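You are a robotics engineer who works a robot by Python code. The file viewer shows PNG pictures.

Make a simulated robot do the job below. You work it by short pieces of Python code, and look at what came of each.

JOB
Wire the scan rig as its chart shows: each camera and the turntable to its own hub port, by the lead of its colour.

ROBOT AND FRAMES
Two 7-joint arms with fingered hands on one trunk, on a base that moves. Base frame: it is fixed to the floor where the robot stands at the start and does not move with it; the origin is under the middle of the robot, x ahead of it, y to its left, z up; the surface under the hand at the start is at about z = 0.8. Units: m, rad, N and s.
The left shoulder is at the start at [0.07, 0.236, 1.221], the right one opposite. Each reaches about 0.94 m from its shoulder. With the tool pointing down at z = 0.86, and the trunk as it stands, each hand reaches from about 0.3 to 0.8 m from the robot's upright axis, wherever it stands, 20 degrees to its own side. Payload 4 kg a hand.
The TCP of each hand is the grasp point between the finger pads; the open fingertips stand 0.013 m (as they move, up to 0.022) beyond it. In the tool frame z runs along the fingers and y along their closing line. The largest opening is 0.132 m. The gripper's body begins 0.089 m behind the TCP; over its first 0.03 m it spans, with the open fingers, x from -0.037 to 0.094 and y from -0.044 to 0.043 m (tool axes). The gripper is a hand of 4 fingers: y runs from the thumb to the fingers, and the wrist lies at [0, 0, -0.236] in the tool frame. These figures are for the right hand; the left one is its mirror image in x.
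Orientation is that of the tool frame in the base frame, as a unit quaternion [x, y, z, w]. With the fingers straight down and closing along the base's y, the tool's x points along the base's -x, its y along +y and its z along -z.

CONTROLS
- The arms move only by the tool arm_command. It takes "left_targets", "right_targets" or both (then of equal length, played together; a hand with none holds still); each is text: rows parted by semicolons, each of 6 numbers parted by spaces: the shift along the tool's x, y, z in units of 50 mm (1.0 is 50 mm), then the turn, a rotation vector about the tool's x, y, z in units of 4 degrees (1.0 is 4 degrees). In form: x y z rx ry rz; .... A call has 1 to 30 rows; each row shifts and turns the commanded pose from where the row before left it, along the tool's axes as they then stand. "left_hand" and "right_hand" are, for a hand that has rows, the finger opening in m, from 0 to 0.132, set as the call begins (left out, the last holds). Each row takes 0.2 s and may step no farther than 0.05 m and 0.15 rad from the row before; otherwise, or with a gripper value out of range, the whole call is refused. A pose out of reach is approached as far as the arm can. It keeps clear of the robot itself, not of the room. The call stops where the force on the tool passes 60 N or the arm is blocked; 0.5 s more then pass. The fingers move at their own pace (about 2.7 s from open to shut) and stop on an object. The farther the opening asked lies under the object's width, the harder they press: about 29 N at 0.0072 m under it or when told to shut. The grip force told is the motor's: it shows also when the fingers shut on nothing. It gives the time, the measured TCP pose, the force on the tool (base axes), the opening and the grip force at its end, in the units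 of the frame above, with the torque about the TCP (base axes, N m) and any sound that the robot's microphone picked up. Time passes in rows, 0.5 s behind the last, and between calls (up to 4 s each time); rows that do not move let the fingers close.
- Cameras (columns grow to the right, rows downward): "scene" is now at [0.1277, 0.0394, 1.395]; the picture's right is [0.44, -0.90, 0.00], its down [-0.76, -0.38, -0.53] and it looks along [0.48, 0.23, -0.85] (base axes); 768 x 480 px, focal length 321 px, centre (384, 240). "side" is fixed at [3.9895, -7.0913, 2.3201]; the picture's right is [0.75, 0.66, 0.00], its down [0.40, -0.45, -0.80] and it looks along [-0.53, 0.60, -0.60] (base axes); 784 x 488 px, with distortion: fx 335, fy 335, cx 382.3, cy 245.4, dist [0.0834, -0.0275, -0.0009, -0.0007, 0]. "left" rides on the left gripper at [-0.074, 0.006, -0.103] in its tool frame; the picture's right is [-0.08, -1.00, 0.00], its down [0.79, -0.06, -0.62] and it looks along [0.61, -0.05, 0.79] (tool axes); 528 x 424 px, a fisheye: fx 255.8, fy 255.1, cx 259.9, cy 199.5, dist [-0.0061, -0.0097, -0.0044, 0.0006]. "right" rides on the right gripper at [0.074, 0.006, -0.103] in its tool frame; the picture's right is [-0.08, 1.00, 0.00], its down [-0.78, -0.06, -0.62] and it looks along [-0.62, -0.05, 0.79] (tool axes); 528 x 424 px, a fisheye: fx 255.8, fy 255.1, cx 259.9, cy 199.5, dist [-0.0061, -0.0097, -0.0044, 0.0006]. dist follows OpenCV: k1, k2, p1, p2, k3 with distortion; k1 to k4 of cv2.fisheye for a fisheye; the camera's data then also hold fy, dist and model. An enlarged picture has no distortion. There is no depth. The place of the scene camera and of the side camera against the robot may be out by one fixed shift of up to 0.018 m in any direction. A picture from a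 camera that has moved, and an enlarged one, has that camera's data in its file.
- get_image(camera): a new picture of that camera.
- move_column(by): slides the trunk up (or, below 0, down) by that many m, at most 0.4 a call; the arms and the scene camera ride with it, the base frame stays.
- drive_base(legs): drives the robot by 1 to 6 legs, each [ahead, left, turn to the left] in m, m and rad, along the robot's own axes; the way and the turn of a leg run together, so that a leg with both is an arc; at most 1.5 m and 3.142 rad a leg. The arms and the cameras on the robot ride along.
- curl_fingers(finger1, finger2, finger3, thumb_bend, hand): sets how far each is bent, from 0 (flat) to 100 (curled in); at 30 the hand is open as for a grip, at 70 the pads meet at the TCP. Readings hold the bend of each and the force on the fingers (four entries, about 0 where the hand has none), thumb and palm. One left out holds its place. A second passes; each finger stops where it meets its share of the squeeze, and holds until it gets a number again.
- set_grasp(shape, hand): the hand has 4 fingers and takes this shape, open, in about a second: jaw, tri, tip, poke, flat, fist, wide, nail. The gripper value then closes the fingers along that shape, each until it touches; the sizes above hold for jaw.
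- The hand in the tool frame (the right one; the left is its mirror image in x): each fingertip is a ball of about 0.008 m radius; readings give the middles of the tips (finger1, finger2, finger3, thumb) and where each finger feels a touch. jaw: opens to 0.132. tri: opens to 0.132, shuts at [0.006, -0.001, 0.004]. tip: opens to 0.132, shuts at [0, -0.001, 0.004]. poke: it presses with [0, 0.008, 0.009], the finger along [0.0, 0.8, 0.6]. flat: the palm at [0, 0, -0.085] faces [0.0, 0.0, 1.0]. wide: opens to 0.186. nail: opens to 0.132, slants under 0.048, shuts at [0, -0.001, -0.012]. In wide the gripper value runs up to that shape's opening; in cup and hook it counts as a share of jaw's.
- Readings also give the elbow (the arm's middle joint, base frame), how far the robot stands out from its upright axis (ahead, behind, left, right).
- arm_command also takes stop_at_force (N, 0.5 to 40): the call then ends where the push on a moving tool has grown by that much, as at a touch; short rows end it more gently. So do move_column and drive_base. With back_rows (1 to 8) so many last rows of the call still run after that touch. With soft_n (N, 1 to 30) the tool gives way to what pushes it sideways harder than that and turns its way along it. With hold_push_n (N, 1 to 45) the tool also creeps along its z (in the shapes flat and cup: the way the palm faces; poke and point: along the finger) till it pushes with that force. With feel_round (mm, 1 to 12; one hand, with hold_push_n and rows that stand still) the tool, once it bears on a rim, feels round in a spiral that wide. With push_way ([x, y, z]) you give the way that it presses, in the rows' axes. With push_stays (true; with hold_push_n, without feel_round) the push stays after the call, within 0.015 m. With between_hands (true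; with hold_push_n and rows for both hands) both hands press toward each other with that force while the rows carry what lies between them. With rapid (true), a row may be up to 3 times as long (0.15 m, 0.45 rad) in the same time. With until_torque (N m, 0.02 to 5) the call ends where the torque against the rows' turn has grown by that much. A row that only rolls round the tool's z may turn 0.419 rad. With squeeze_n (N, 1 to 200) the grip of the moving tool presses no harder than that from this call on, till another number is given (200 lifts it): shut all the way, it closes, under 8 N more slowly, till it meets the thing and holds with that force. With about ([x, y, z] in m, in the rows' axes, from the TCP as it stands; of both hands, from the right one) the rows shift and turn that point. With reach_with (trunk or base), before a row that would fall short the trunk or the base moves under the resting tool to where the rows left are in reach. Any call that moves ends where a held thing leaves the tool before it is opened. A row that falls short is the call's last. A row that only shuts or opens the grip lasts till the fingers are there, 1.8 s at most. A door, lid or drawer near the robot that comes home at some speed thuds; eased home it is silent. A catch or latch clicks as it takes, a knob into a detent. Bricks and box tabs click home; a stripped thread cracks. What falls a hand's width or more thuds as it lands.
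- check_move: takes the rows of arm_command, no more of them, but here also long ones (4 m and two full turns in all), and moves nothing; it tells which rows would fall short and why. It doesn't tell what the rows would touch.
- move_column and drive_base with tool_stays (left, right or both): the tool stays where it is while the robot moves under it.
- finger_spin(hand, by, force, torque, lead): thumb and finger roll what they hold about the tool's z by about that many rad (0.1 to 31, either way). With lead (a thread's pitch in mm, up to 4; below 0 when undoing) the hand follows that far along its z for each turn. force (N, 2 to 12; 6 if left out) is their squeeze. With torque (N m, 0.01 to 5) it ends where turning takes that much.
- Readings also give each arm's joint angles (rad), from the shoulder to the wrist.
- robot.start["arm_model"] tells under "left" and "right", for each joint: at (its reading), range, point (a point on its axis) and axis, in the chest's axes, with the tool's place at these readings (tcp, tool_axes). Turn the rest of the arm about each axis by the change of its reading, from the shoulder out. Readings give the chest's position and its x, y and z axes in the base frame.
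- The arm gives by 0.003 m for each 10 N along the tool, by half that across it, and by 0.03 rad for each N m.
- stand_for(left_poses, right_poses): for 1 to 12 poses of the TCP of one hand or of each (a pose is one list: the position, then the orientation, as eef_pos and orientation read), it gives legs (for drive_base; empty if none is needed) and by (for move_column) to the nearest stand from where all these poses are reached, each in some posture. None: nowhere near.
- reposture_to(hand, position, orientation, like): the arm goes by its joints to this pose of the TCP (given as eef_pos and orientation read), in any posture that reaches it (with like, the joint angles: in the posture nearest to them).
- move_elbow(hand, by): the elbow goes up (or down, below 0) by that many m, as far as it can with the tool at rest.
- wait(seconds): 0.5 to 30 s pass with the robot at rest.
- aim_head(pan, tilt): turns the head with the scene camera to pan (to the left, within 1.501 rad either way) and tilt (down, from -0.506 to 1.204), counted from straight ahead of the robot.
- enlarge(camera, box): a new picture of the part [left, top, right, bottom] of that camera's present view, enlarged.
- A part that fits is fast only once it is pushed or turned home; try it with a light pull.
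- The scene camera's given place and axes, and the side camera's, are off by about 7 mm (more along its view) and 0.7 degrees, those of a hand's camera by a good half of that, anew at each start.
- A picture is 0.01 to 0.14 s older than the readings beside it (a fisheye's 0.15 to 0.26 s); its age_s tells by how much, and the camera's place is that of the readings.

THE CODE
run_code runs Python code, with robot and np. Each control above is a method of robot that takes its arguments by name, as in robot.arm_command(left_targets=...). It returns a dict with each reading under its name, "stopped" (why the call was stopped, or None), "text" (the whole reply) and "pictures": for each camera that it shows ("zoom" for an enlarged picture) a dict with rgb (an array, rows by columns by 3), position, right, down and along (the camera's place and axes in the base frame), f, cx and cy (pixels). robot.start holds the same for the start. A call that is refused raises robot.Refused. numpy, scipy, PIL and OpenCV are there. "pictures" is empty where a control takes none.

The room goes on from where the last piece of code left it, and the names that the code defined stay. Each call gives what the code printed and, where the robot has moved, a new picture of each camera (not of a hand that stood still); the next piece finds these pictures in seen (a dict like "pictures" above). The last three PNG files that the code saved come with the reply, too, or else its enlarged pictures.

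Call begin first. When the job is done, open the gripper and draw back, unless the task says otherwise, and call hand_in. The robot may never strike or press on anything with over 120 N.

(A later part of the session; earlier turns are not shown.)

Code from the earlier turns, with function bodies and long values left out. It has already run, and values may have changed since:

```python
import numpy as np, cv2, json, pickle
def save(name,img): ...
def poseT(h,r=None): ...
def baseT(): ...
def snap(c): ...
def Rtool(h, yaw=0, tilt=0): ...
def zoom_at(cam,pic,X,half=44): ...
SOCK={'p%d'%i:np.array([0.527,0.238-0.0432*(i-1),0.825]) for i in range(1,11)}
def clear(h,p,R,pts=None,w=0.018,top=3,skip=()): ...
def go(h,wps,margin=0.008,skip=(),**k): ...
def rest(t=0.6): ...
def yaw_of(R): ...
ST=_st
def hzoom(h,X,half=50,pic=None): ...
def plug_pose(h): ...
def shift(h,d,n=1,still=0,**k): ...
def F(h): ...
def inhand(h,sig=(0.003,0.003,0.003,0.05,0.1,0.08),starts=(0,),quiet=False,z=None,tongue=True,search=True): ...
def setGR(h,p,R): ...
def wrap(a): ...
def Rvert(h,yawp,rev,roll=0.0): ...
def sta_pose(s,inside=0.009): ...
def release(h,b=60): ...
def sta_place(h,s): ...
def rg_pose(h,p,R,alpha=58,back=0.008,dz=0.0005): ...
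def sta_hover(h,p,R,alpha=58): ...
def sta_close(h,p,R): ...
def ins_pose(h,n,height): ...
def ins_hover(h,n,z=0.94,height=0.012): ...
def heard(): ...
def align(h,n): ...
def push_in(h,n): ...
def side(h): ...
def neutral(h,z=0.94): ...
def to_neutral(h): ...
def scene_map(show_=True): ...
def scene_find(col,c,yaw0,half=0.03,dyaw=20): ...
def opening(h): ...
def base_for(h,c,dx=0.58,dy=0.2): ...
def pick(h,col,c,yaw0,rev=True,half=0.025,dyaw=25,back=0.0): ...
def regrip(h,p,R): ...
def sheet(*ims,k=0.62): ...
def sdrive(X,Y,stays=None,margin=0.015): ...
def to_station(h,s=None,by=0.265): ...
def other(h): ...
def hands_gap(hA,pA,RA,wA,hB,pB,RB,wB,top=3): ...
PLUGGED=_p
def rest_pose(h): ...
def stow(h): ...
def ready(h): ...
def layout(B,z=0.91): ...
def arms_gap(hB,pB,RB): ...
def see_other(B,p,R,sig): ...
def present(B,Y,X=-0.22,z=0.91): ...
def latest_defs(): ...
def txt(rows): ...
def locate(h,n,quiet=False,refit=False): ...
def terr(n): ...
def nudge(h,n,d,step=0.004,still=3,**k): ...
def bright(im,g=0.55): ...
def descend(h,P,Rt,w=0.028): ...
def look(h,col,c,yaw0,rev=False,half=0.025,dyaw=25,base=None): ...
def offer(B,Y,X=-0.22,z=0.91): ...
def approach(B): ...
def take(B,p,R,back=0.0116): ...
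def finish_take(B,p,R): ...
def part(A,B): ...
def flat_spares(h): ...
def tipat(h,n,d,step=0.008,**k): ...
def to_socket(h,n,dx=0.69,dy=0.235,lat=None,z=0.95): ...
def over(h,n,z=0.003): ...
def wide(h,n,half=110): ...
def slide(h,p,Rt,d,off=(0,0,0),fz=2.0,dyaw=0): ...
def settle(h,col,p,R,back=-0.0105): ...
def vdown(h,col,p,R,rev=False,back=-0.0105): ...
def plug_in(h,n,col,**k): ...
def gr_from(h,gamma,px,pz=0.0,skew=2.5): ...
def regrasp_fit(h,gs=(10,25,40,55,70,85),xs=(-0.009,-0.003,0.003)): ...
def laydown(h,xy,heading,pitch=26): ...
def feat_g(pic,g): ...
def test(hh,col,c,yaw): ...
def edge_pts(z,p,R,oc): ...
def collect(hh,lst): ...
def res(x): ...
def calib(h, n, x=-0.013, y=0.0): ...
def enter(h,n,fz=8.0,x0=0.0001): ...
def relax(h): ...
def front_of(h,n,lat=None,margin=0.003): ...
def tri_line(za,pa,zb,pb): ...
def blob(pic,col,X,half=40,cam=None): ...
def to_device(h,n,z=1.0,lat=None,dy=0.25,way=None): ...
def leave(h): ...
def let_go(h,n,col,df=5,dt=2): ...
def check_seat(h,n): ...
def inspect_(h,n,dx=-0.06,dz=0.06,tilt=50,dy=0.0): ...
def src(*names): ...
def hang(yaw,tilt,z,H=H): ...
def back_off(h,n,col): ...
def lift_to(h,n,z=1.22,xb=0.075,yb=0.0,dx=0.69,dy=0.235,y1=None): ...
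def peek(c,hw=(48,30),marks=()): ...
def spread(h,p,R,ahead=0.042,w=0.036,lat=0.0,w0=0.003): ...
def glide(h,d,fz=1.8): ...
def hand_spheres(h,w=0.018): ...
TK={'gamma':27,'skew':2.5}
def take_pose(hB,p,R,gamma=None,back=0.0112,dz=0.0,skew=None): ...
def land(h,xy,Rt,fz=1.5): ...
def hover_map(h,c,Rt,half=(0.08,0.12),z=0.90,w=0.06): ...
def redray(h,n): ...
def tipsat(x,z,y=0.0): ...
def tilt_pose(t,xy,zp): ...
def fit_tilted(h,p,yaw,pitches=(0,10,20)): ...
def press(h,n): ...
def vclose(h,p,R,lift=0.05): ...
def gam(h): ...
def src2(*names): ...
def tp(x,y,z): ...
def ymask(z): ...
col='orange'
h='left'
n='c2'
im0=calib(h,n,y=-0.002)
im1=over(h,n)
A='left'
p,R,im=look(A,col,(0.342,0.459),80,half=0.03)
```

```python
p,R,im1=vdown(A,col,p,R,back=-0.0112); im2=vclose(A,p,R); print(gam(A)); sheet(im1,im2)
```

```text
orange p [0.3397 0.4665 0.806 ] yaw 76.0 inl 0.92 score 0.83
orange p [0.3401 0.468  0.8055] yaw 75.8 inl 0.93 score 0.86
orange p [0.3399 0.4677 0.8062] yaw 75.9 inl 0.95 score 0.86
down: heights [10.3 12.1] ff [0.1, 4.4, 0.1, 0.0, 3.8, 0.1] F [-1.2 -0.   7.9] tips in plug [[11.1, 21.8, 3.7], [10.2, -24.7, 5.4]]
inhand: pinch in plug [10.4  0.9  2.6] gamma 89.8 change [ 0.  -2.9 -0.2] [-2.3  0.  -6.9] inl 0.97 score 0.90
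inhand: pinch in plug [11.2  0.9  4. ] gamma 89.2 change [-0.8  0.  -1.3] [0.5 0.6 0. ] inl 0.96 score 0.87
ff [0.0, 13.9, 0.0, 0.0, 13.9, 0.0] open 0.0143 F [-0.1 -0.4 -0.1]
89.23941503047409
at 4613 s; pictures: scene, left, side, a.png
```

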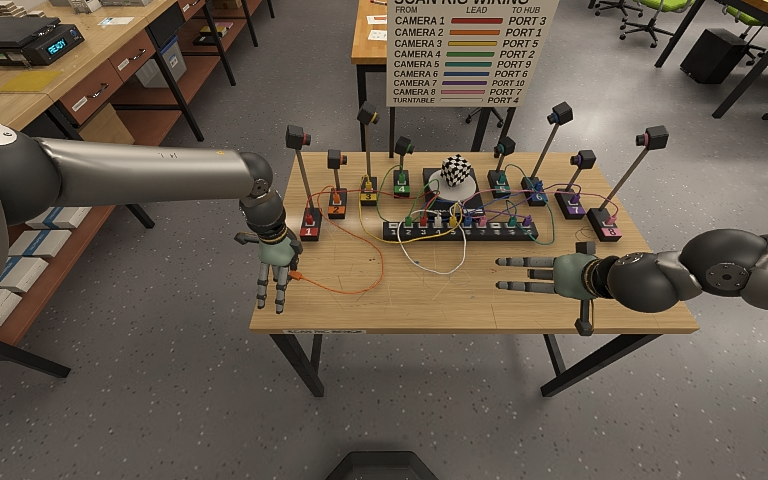

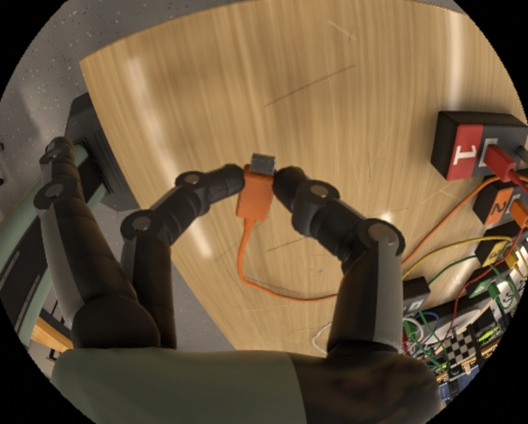

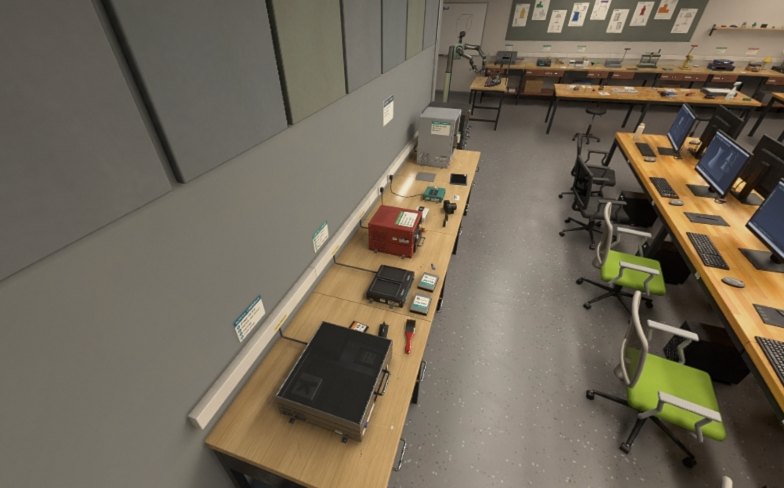

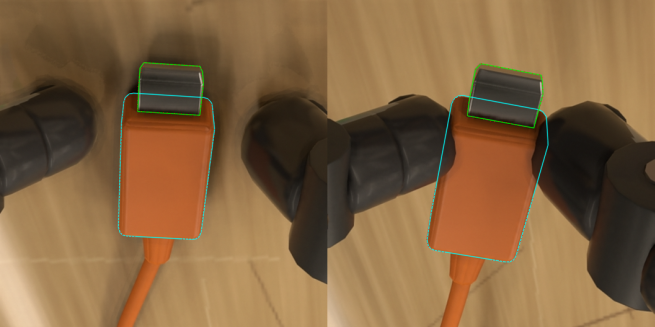

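```python
pa,Ra=poseT(A); go(A,[(np.r_[0.33,0.44,0.92],Ra)],step=0.015,stop_at_force=2)
sdrive(-0.22,0.39,stays=A); im0=offer('right',0.42,z=0.92); print(TK)
p,R,im=approach('right'); sheet(im0,im)
```

```text
inhand: pinch in plug [11.3  0.9  4.1] gamma 89.4 change [-0.  -0.  -0.1] [ 0.1 -0.1  0.2] inl 0.96 score 0.90
{'gamma': 27, 'skew': 2.5}
[(('finger', 'thumb'), 0.003), (('thumb', 'finger'), 0.0084), (('palm', 'cam'), 0.0164), (('spare', 'thumb'), 0.0237)]
seen: off [ 2.  -2.2  1.3] [-0.5 -1.7  0.3] score 0.96
at 4632 s; pictures: scene, right, left, side, a.png
```

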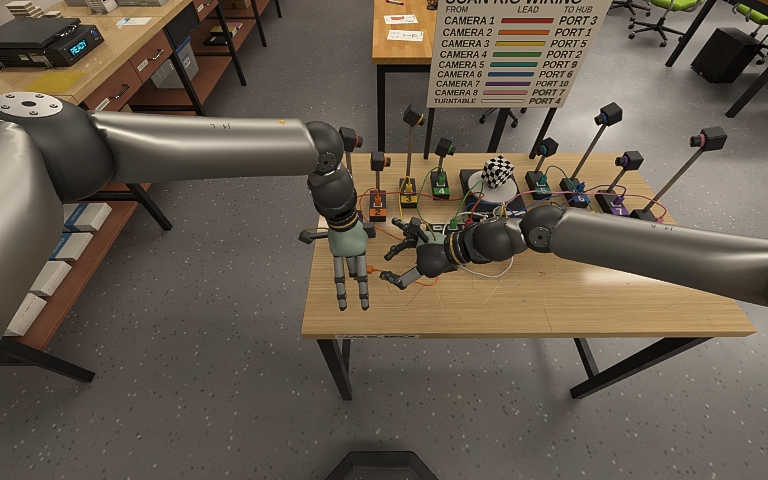

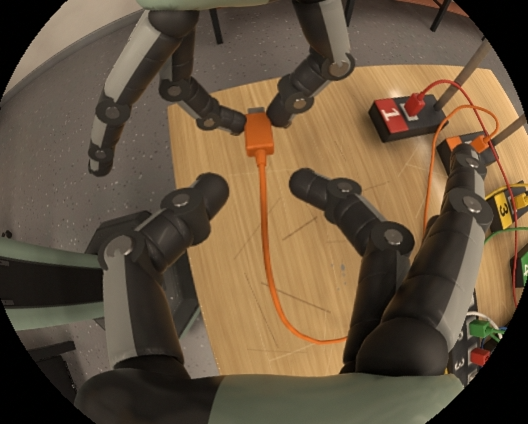

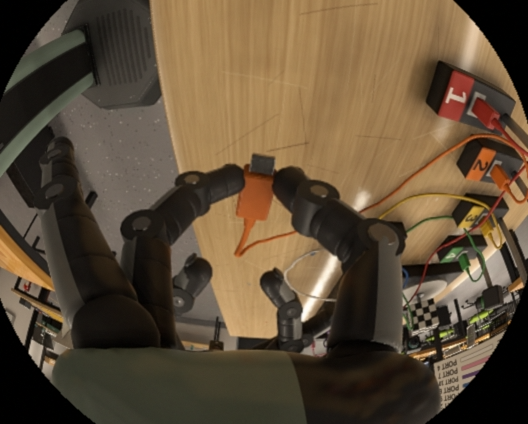

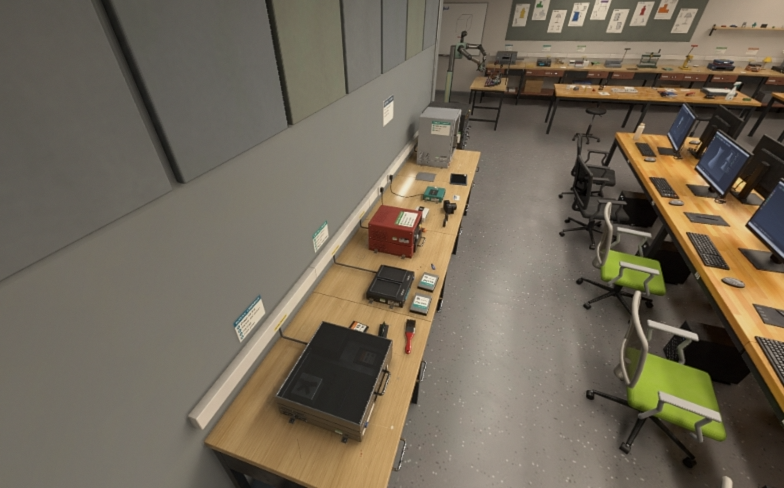

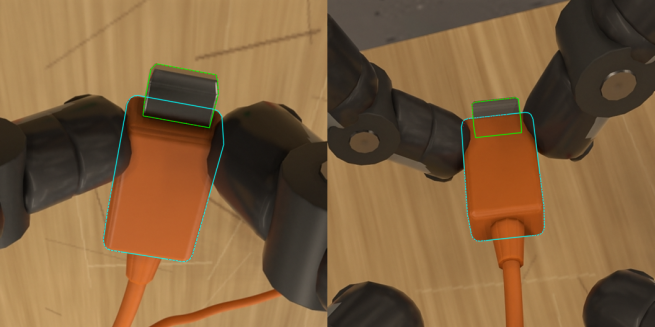

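```python
im=take('right',p,R,back=0.0106)
if im is not None: save('a',im)
h='right'; n='p1'; print(gam(h),F(h).round(1)); P,Rt=ins_pose(h,n,0.0); print(P.round(4),Rt.round(2)); print(clear(h,P-[0,0,0.009],Rt,w=opening(h),top=4))
```

```text
seen: off [ 0.3 -0.3 -0.4] [-0.1 -0.4  0. ] score 0.94
seen: off [ 0.4  0.3 -0.2] [ 0.1 -0.1  0.1] score 0.95
seen: off [-0.2  0.6  0.6] [ 0.  -0.1  0. ] score 0.96
tips in plug [[-10.8, -23.6, -0.4], [-10.5, 23.4, 0.6]]
B [0.0, 3.7, 0.1, 0.0, 4.8, 0.0] A [0.1, 13.6, 0.0, 0.0, 14.5, 0.1] [-0.5  0.1 -0.2]
seen: off [-0.  -0.3 -0.3] [-0.4 -0.2  0.3] score 0.96
B [0.0, 11.4, 0.0, 0.1, 12.8, 0.0] tips in plug [[-10.2, -11.8, -0.1], [-10.7, 18.1, 0.1]]
inhand: pinch in plug [-9.7 -0.4  0.1] gamma 27.9 change [-1.2 -1.1  0.3] [ 0.3 -0.6  0.4] inl 0.81 score 0.60
ff [0.0, 22.1, 0.0, 0.1, 22.1, 0.0]
27.88028279858781 [-0.   0.3  0. ]
[0.5202 0.222  0.8674] [[-0.88 -0.    0.47]
 [ 0.03  1.    0.06]
 [-0.47  0.06 -0.88]]
[(0.0008, 'boot_p2', 'thumb'), (0.0023, 'plug_p2', 'thumb'), (0.0144, 'hub', 'thumb'), (0.0307, 'boot_p3', 'thumb')]
at 4654 s; pictures: scene, right, left, side, a.png
```

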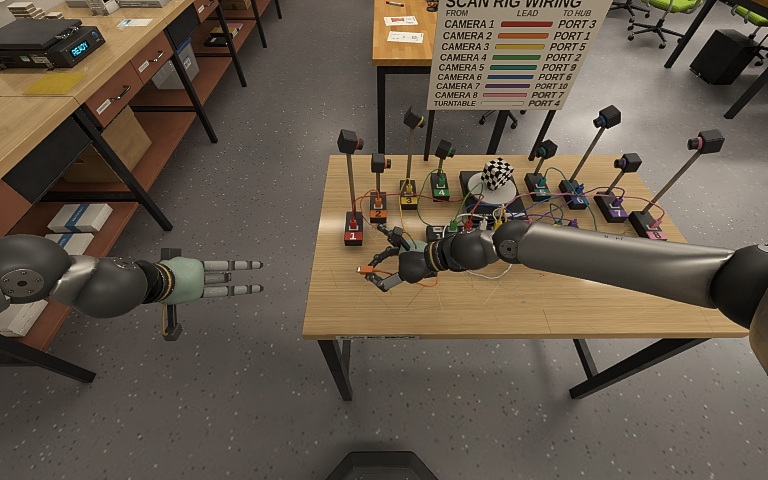

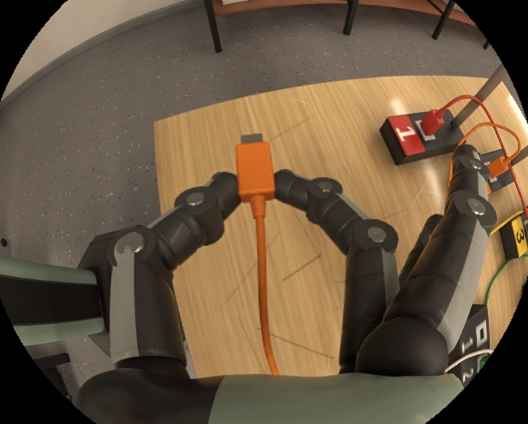

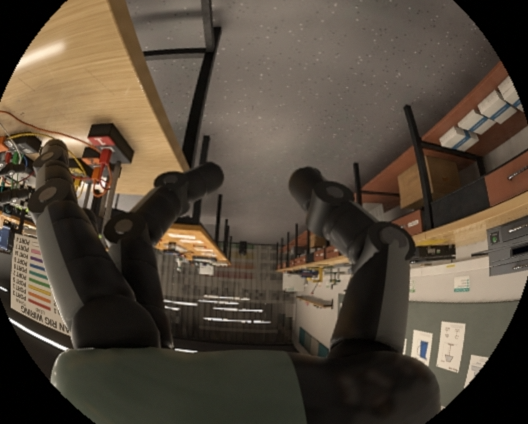

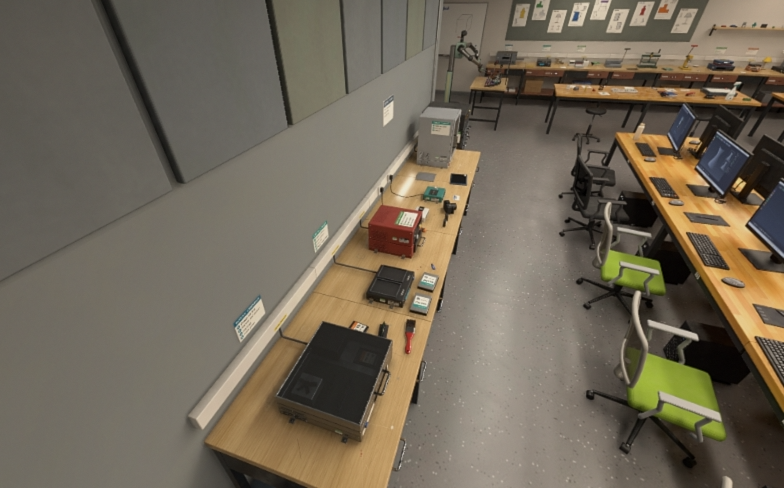

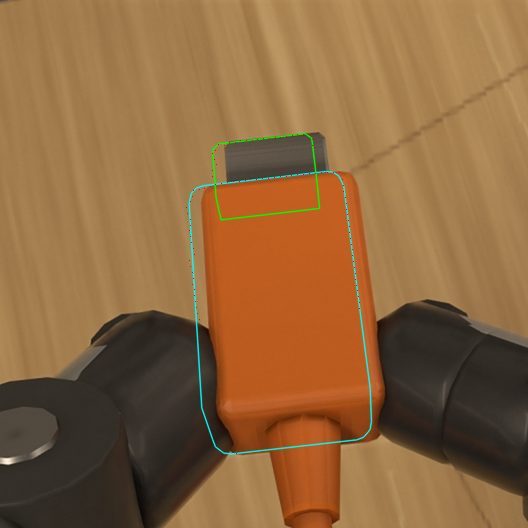

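```python
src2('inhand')
p,R=plug_pose(h); setGR(h,p+poseT(h)[1][:,1]*0.0014,R)
im=inhand(h,search=False,sig=(0.0015,0.0015,0.001,0.03,0.03,0.05)); save('a',im)
P,Rt=ins_pose(h,n,0.0); print(P.round(4),Rt.round(2)); print(clear(h,P-[0,0,0.009],Rt,w=opening(h),top=4))
```

```text
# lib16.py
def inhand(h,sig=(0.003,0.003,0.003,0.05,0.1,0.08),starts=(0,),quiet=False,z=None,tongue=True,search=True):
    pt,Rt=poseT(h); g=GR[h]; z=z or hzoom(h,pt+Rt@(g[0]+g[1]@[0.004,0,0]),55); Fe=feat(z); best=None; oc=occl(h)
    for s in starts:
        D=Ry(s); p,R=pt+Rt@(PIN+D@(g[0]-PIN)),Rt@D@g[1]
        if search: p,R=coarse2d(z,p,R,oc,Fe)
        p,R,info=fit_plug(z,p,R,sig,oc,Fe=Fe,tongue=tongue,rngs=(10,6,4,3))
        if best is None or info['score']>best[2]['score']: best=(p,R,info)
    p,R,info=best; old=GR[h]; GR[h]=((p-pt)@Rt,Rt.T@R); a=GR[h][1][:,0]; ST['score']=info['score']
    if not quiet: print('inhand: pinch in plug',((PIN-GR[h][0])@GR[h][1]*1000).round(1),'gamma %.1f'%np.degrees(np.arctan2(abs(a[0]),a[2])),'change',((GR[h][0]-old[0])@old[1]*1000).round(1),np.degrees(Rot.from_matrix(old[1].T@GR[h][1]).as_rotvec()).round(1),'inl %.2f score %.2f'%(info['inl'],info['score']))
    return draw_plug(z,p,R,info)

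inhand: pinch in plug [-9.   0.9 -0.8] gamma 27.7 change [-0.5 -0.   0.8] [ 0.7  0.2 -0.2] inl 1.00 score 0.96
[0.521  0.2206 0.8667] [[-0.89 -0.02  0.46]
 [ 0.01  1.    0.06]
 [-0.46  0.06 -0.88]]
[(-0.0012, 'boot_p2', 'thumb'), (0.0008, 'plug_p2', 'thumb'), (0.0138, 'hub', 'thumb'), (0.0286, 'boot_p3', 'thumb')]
at 4654 s; pictures: a.png
```

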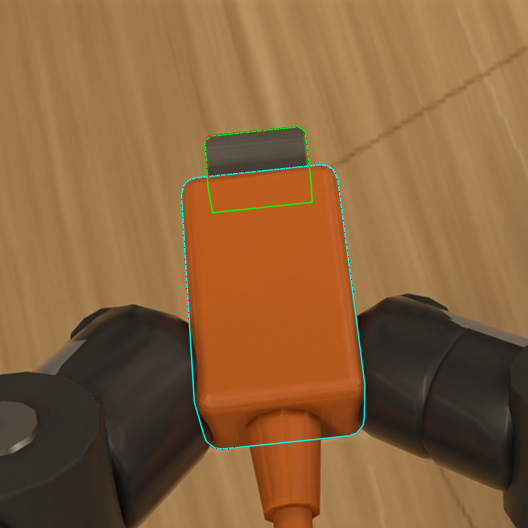

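```python
p,R=poseT(h)
go(h,[(np.r_[0.35,0.36,1.0],Rtool(h,30,45))],step=0.015,stop_at_force=2.5)
X,Y=base_for(h,SOCK[n],0.69,0.235); sdrive(X,Y,stays=h); P,Rt=ins_pose(h,n,0.0)
go(h,[(np.r_[0.41,0.25,1.02],Rt),(np.r_[P[0]-0.06,P[1]+0.005,0.96],Rt)],step=0.015,stop_at_force=2.0); rest(1.0); print(F(h).round(1))
save('a',peek(np.r_[0.48,0.28,0.85],(80,54)))
```

```text
[-0.   0.1 -0.2]
at 4672 s; pictures: scene, right, left, side, a.png
```

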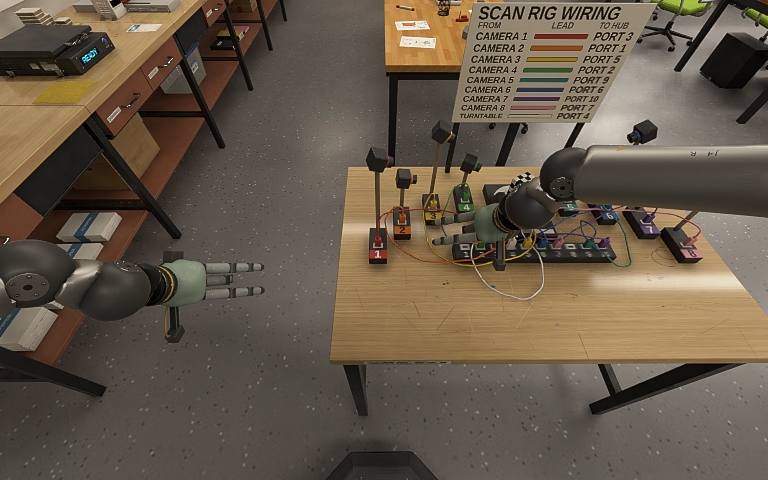

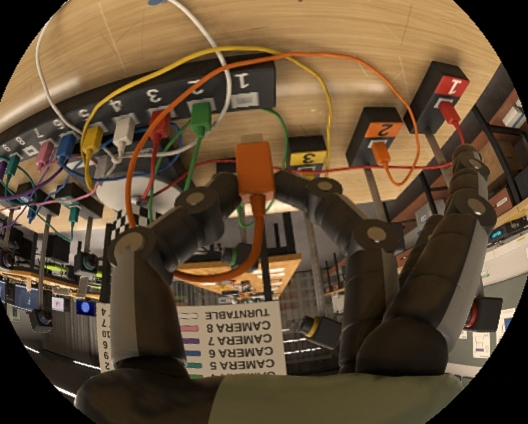

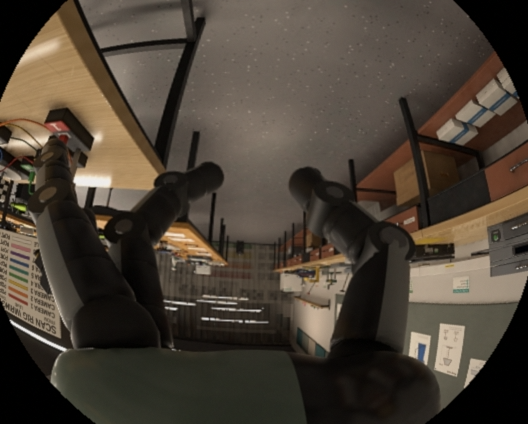

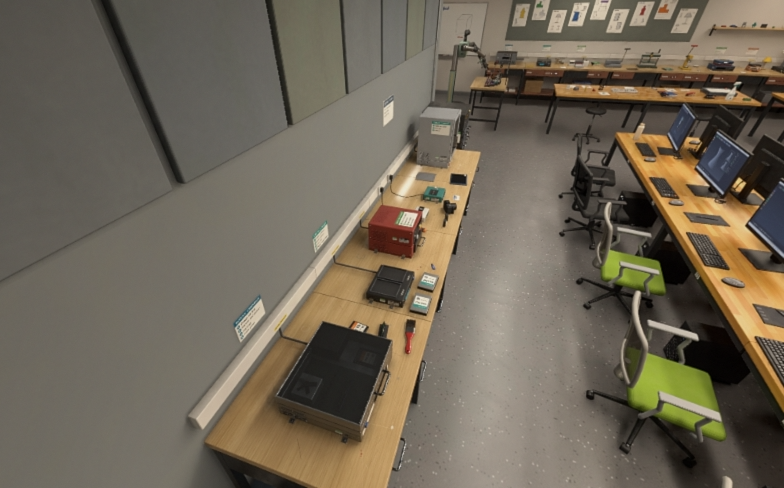

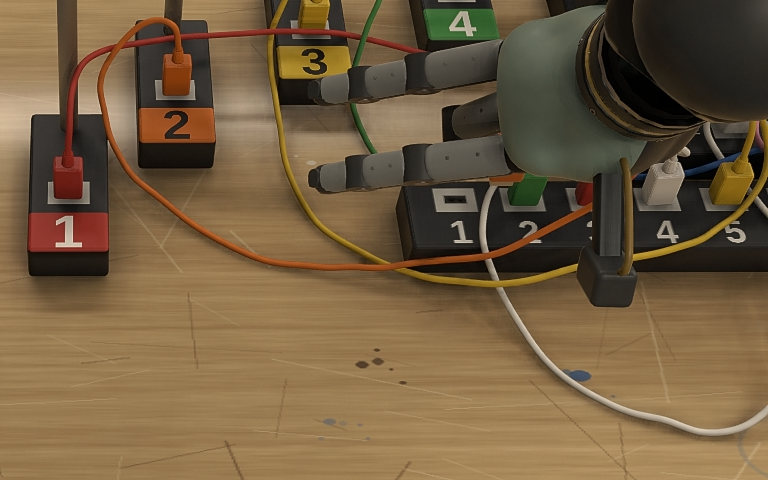

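```python
tipat(h,n,[-0.05,0.012,0.04],stop_at_force=2.5); tipat(h,n,[-0.033,0.010,0.016],stop_at_force=2.5); tipat(h,n,[-0.022,0.005,0.010],stop_at_force=2.5); rest(0.5)
im=locate(h,n); sheet(im,wide(h,n))
```

```text
tip err [-23.   5.  11.] turn [ 0.3 -0.2 -0.3] plug inl 1.00 sock inl 0.86 F [-0.3  0.3 -0. ]
at 4678 s; pictures: scene, right, side, a.png
```

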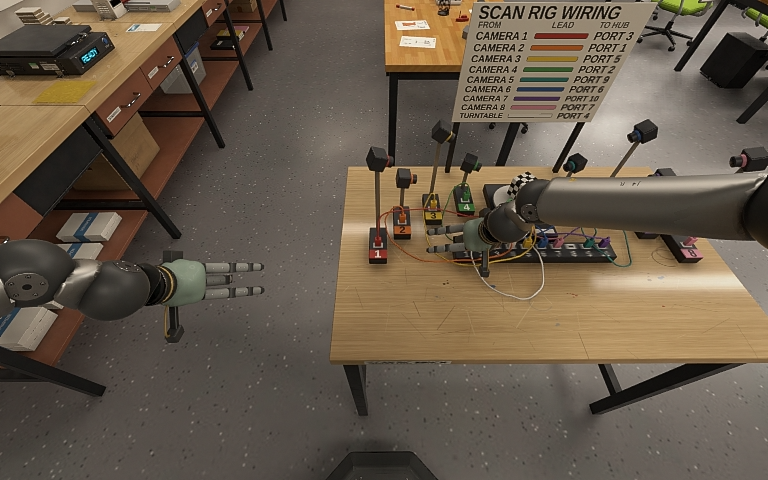

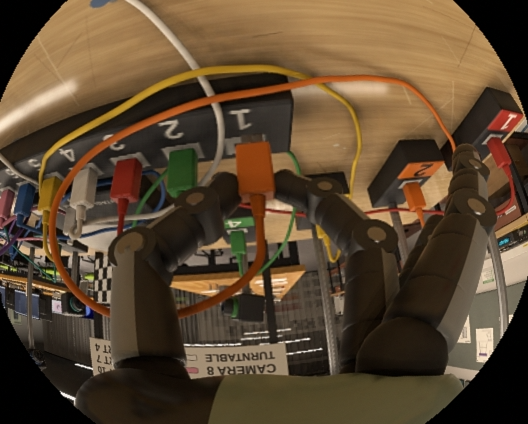

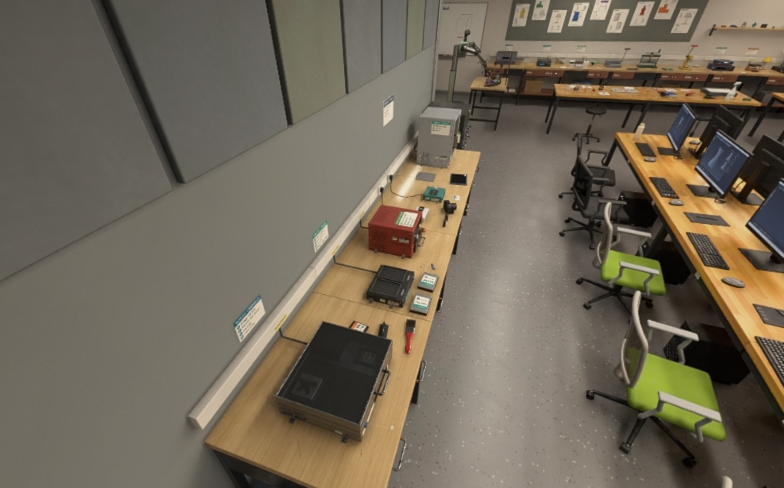

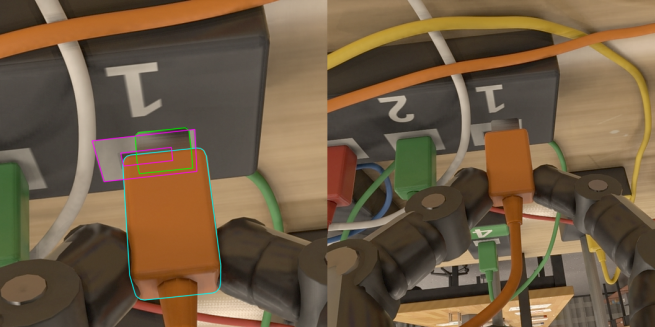

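```python
im0=calib(h,n,y=0.002); im1=over(h,n); print(ST['r'][h+'_finger forces']); sheet(im0,im1,wide(h,n),k=0.8)
```

```text
touch [0.1, 0.0, -0.1, 0.1, 1.2, 3.8] tip [-13.6   2.2  -0.1] -> along ray 0.5 mm
tip err [-13.    2.    3.2] turn [ 0.3 -0.2 -0.4] plug inl 0.97 sock inl 0.84 F [ 0.3 -0.2 -0.1]
tip err [0.2 0.2 5.8] turn [ 0.3 -0.2 -0.3] plug inl 0.97 sock inl 0.93 F [ 0.2 -0.2  0. ]
tip err [ 0.3 -0.2  3.9] turn [ 0.3 -0.2 -0.3] plug inl 1.00 sock inl 0.93 F [-0.2  0.6 -0.1]
[0.0, 22.2, 0.0, 0.0, 22.2, 0.1]
at 4693 s; pictures: scene, right, side, a.png
```

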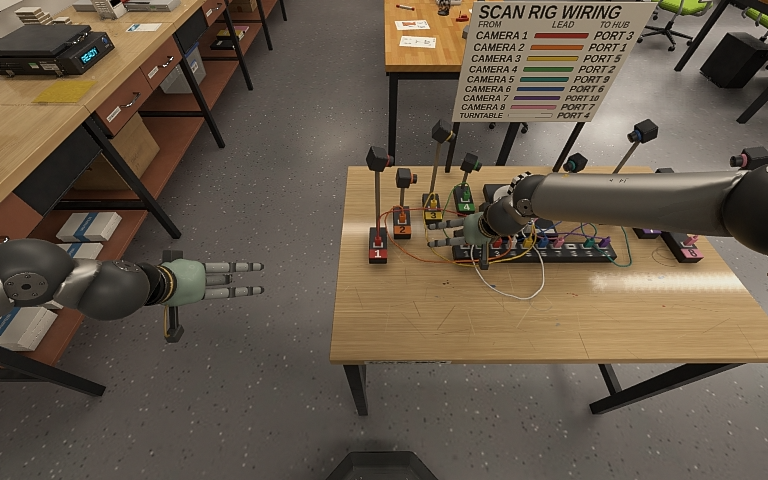

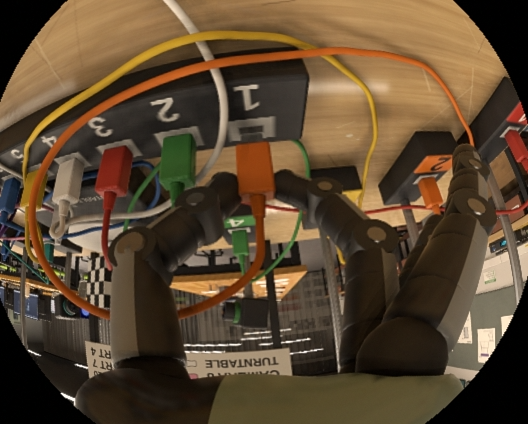

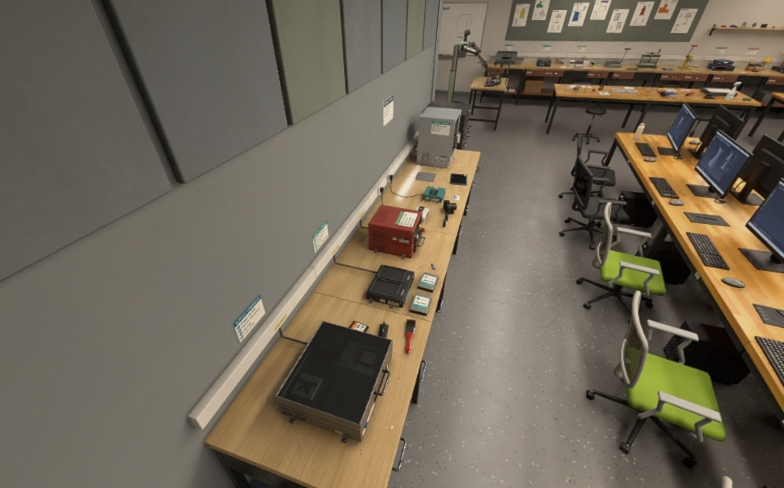

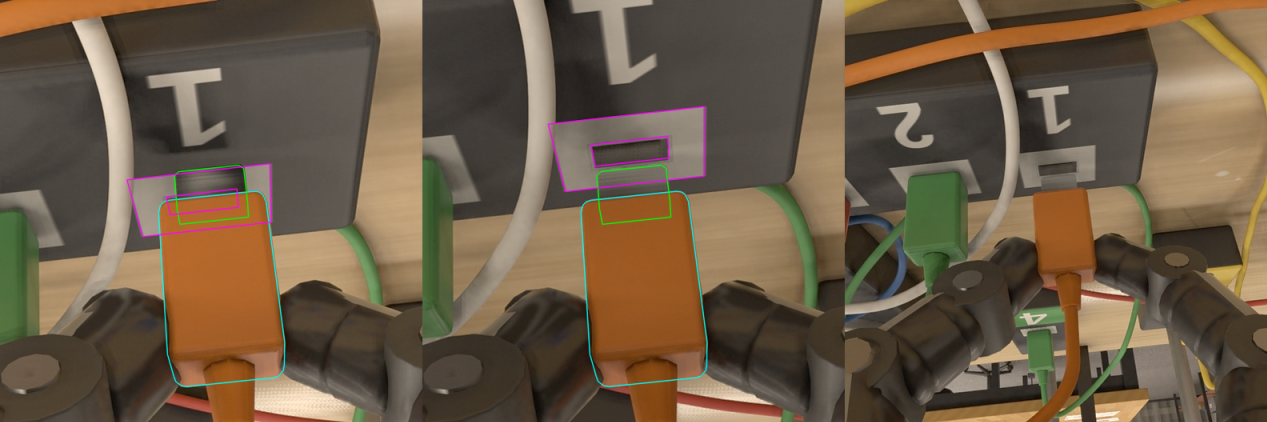

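```python
plug_in(h,n,'orange',dt=1.5)
```

```text
tip err [-0.5 -0.2  1.3] turn [ 0.3 -0.2 -0.4] plug inl 1.00 sock inl 0.88 F [ 0.4  0.2 -0. ]
[0.2, 1.3, 2.7, 3.8, 4.7, 5.5, 6.2, 7.3, 8.8]
tip err [-0.5  0.1 -4. ] turn [ 0.3  2.3 -0.4] plug inl 1.00 sock inl 0.92 F [-0.2 -0.3  8.5]
  > heard: snap
[9.8, 10.2, 7.9, 'snap', 7.9, 9.3, 10.9, 13.3, 14.7] F [-0.7 -2.7 14.7]
tip err [-0.5  0.2 -8.7] turn [-0.1  1.6 -0.6] plug inl 0.96 sock inl 0.83 F [-1.1 -2.8 14.6]
relaxed [ 0.9 -1.1  0.7]
released ff [0.1, 0.0, 0.1, 0.1, 2.3, 0.1] open 0.0239 F [-0.4  1.6  1.6]
released ff [0.0, 0.0, 0.1, 0.1, 1.6, 0.0] open 0.0239 F [-0.   1.8  0.4]
released ff [0.0, 0.0, 0.0, 0.1, 0.3, 0.0] open 0.0239 F [0.1 0.2 0.2]
[0.5 0.9 0.6] [ 0.2 -0.1  0.5]
seated p1 gap mm 0.29 inl 1.00 1.00
at 4722 s; pictures: scene, right, side, a.png
```

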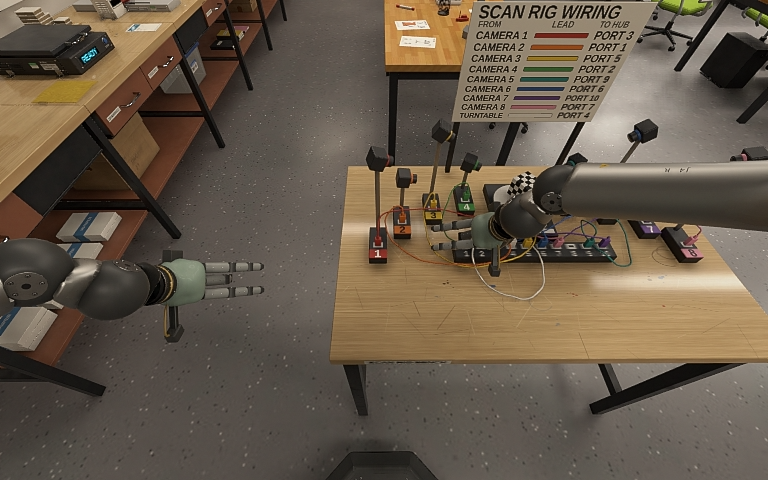

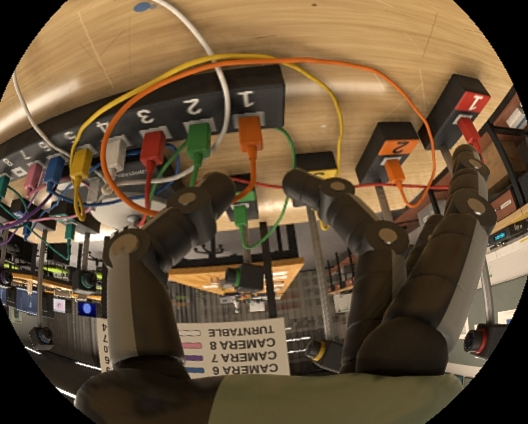

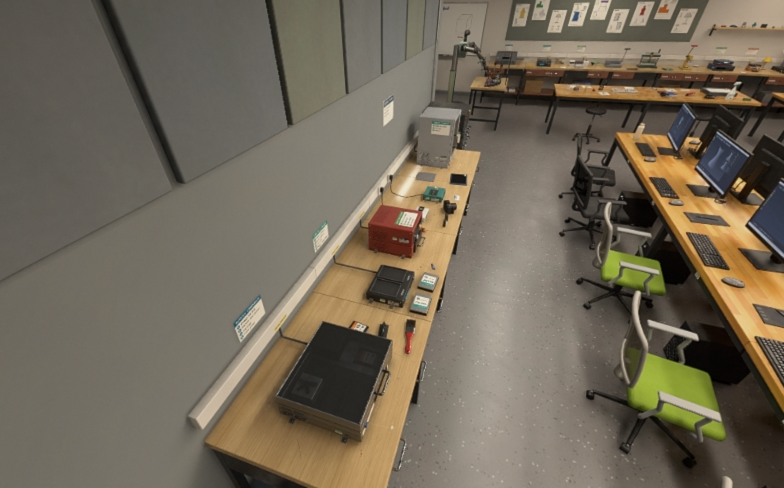

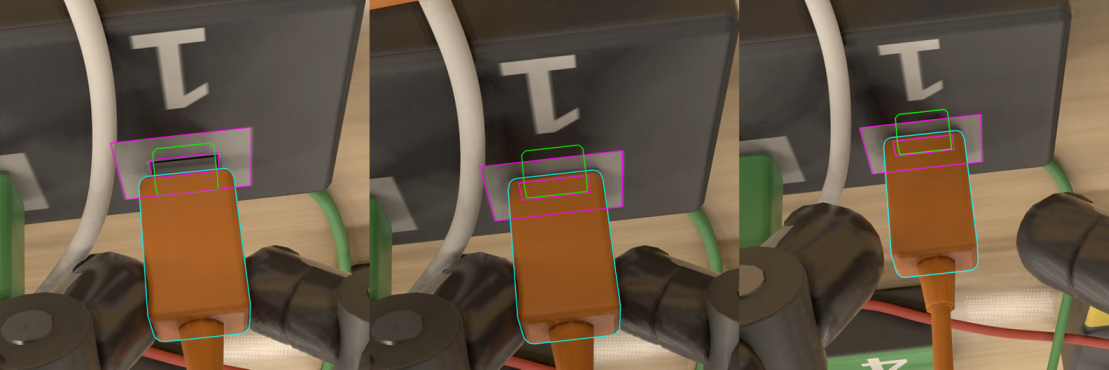

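```python
shift(h,[-0.04,0,0.05],6,1,stop_at_force=1.5); shift(h,[-0.05,0,0.01],5,1,stop_at_force=1.5); print(F(h).round(1)); stow(h); sdrive(-0.22,0.03); rest(1.0)
print(PLUGGED,len(PLUGGED))
sc=snap('scene')
for i,(c,hw) in enumerate([((0.58,0.30,0.84),(90,56)),((0.58,-0.22,0.84),(90,56)),((0.54,0.03,0.84),(90,56))]):
    save('abc'[i],zoom_at('scene',sc,np.array(c),hw)['rgb'])
```

```text
[-0.1 -0.7 -0.1]
{'tt': 'white', 'c3': 'yellow', 'c6': 'blue', 'p5': 'yellow', 'p4': 'white', 'p6': 'blue', 'c8': 'pink', 'p7': 'pink', 'c5': 'teal', 'p9': 'teal', 'c7': 'purple', 'p10': 'purple', 'c1': 'red', 'p3': 'red', 'c4': 'green', 'p2': 'green', 'c2': 'orange', 'p1': 'orange'} 18
at 4734 s; pictures: scene, right, left, side, a.png, b.png, c.png
```

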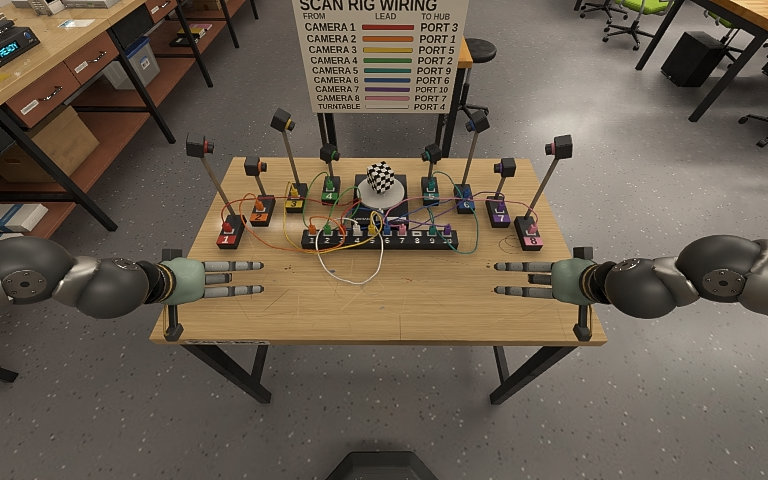

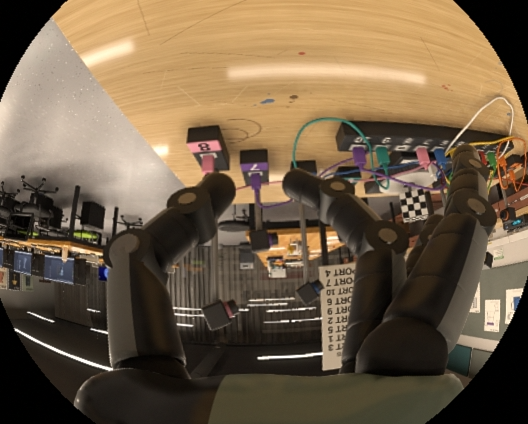

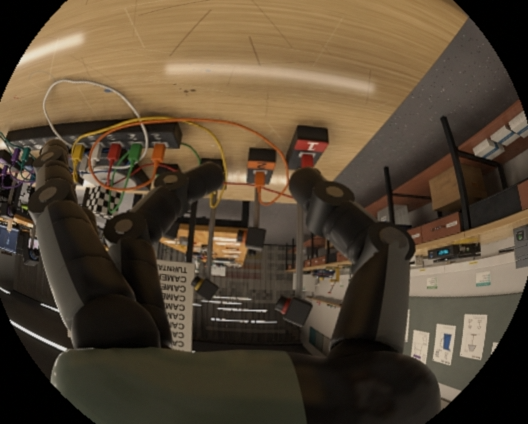

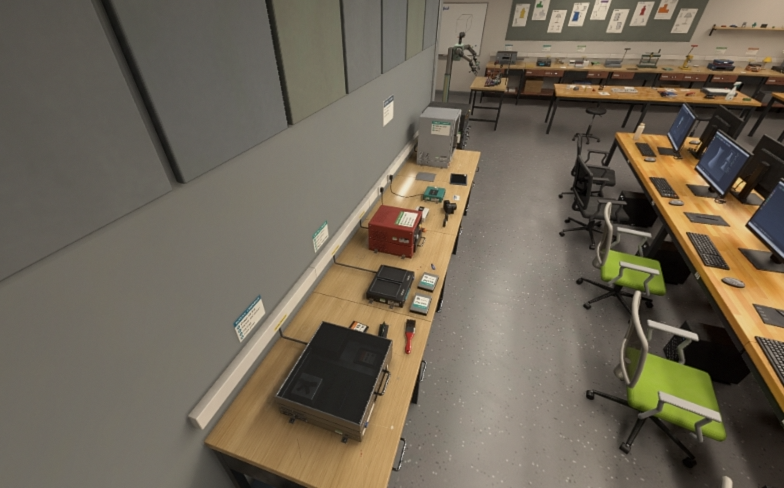

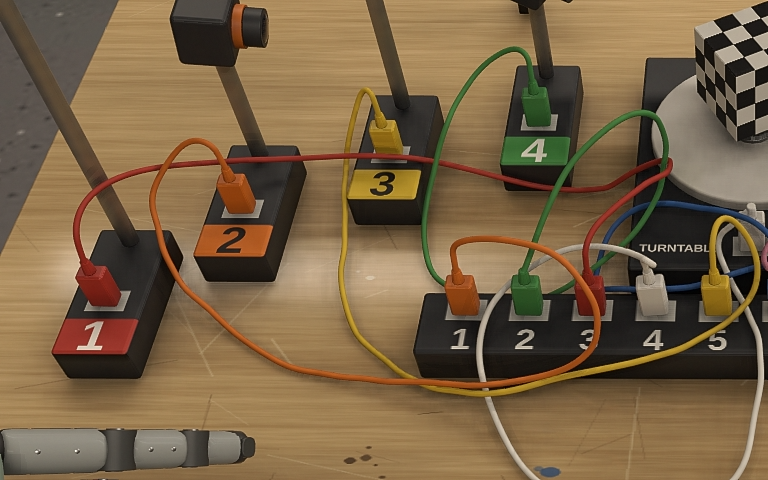

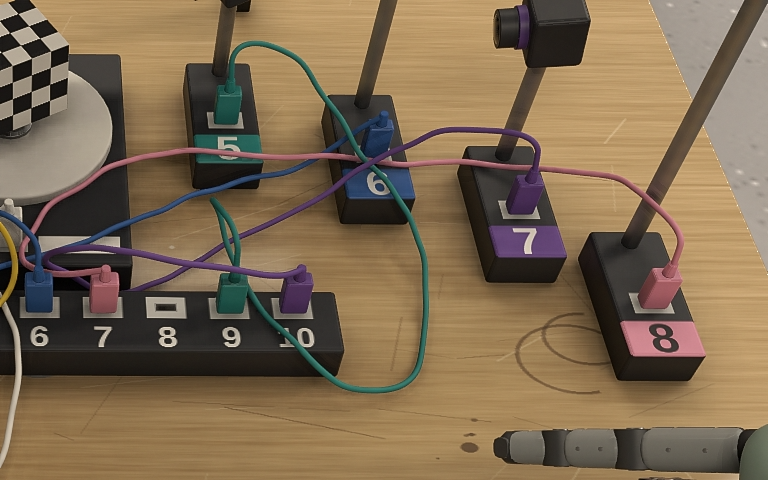

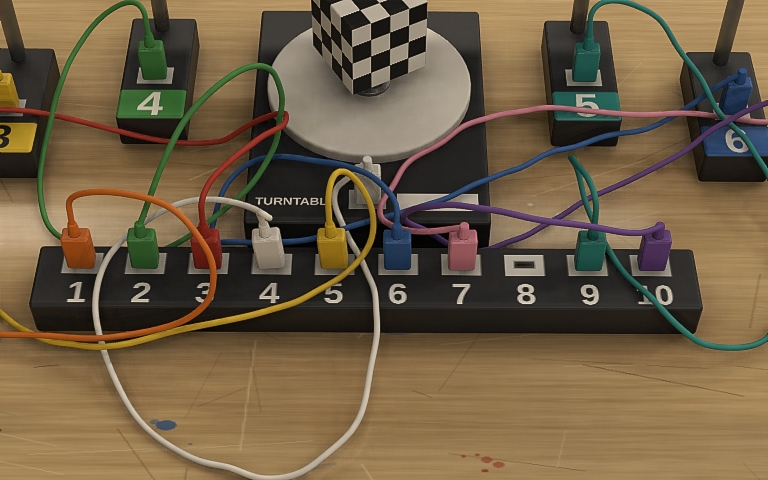

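```python
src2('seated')
h='right'; Rt=Rtool(h,0,52)
def lowview(h,n,half=26):
    z=hzoom(h,SOCK[n]+[0,0,0.012],half); im=bright(z['rgb'],0.65).copy(); im=np.ascontiguousarray(im[::-1,::-1]); cv2.putText(im,n,(8,40),0,1.3,(255,255,255),3); return im
def grid(ims,cols,k=0.62):
    ims=[cv2.resize(i,None,fx=k,fy=k,interpolation=cv2.INTER_AREA) for i in ims]
    while len(ims)%cols: ims.append(np.zeros_like(ims[0]))
    return np.vstack([np.hstack(ims[i:i+cols]) for i in range(0,len(ims),cols)])
sdrive(-0.25,0.28); V={}
for ns,Y in[(('p1','p2','p3'),0.18),(('p4','p5'),0.075),(('p6','p7'),-0.01),(('p9','p10'),-0.135)]:
    if Y<0.05 and baseT()[1]>0.2: sdrive(-0.25,0.16,stays=h)
    go(h,[(np.r_[0.42,Y,0.905],Rt)],step=0.02,stop_at_force=1.8); rest(0.6)
    for n in ns: V[n]=lowview(h,n,32)
save('a',grid([V[k] for k in('p1','p2','p3','p4','p5','p6','p7','p9','p10')],3,0.8))
```

```text
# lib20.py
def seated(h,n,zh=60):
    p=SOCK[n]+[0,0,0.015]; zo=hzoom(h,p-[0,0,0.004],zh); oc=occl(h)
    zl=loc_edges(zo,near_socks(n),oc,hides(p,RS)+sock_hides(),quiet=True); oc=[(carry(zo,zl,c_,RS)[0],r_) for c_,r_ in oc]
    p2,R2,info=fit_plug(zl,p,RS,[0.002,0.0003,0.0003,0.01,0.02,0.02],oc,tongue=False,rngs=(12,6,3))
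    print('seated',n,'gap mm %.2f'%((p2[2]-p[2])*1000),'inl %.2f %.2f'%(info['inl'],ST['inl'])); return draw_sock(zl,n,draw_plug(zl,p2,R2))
at 4769 s; pictures: scene, right, left, side, a.png
```

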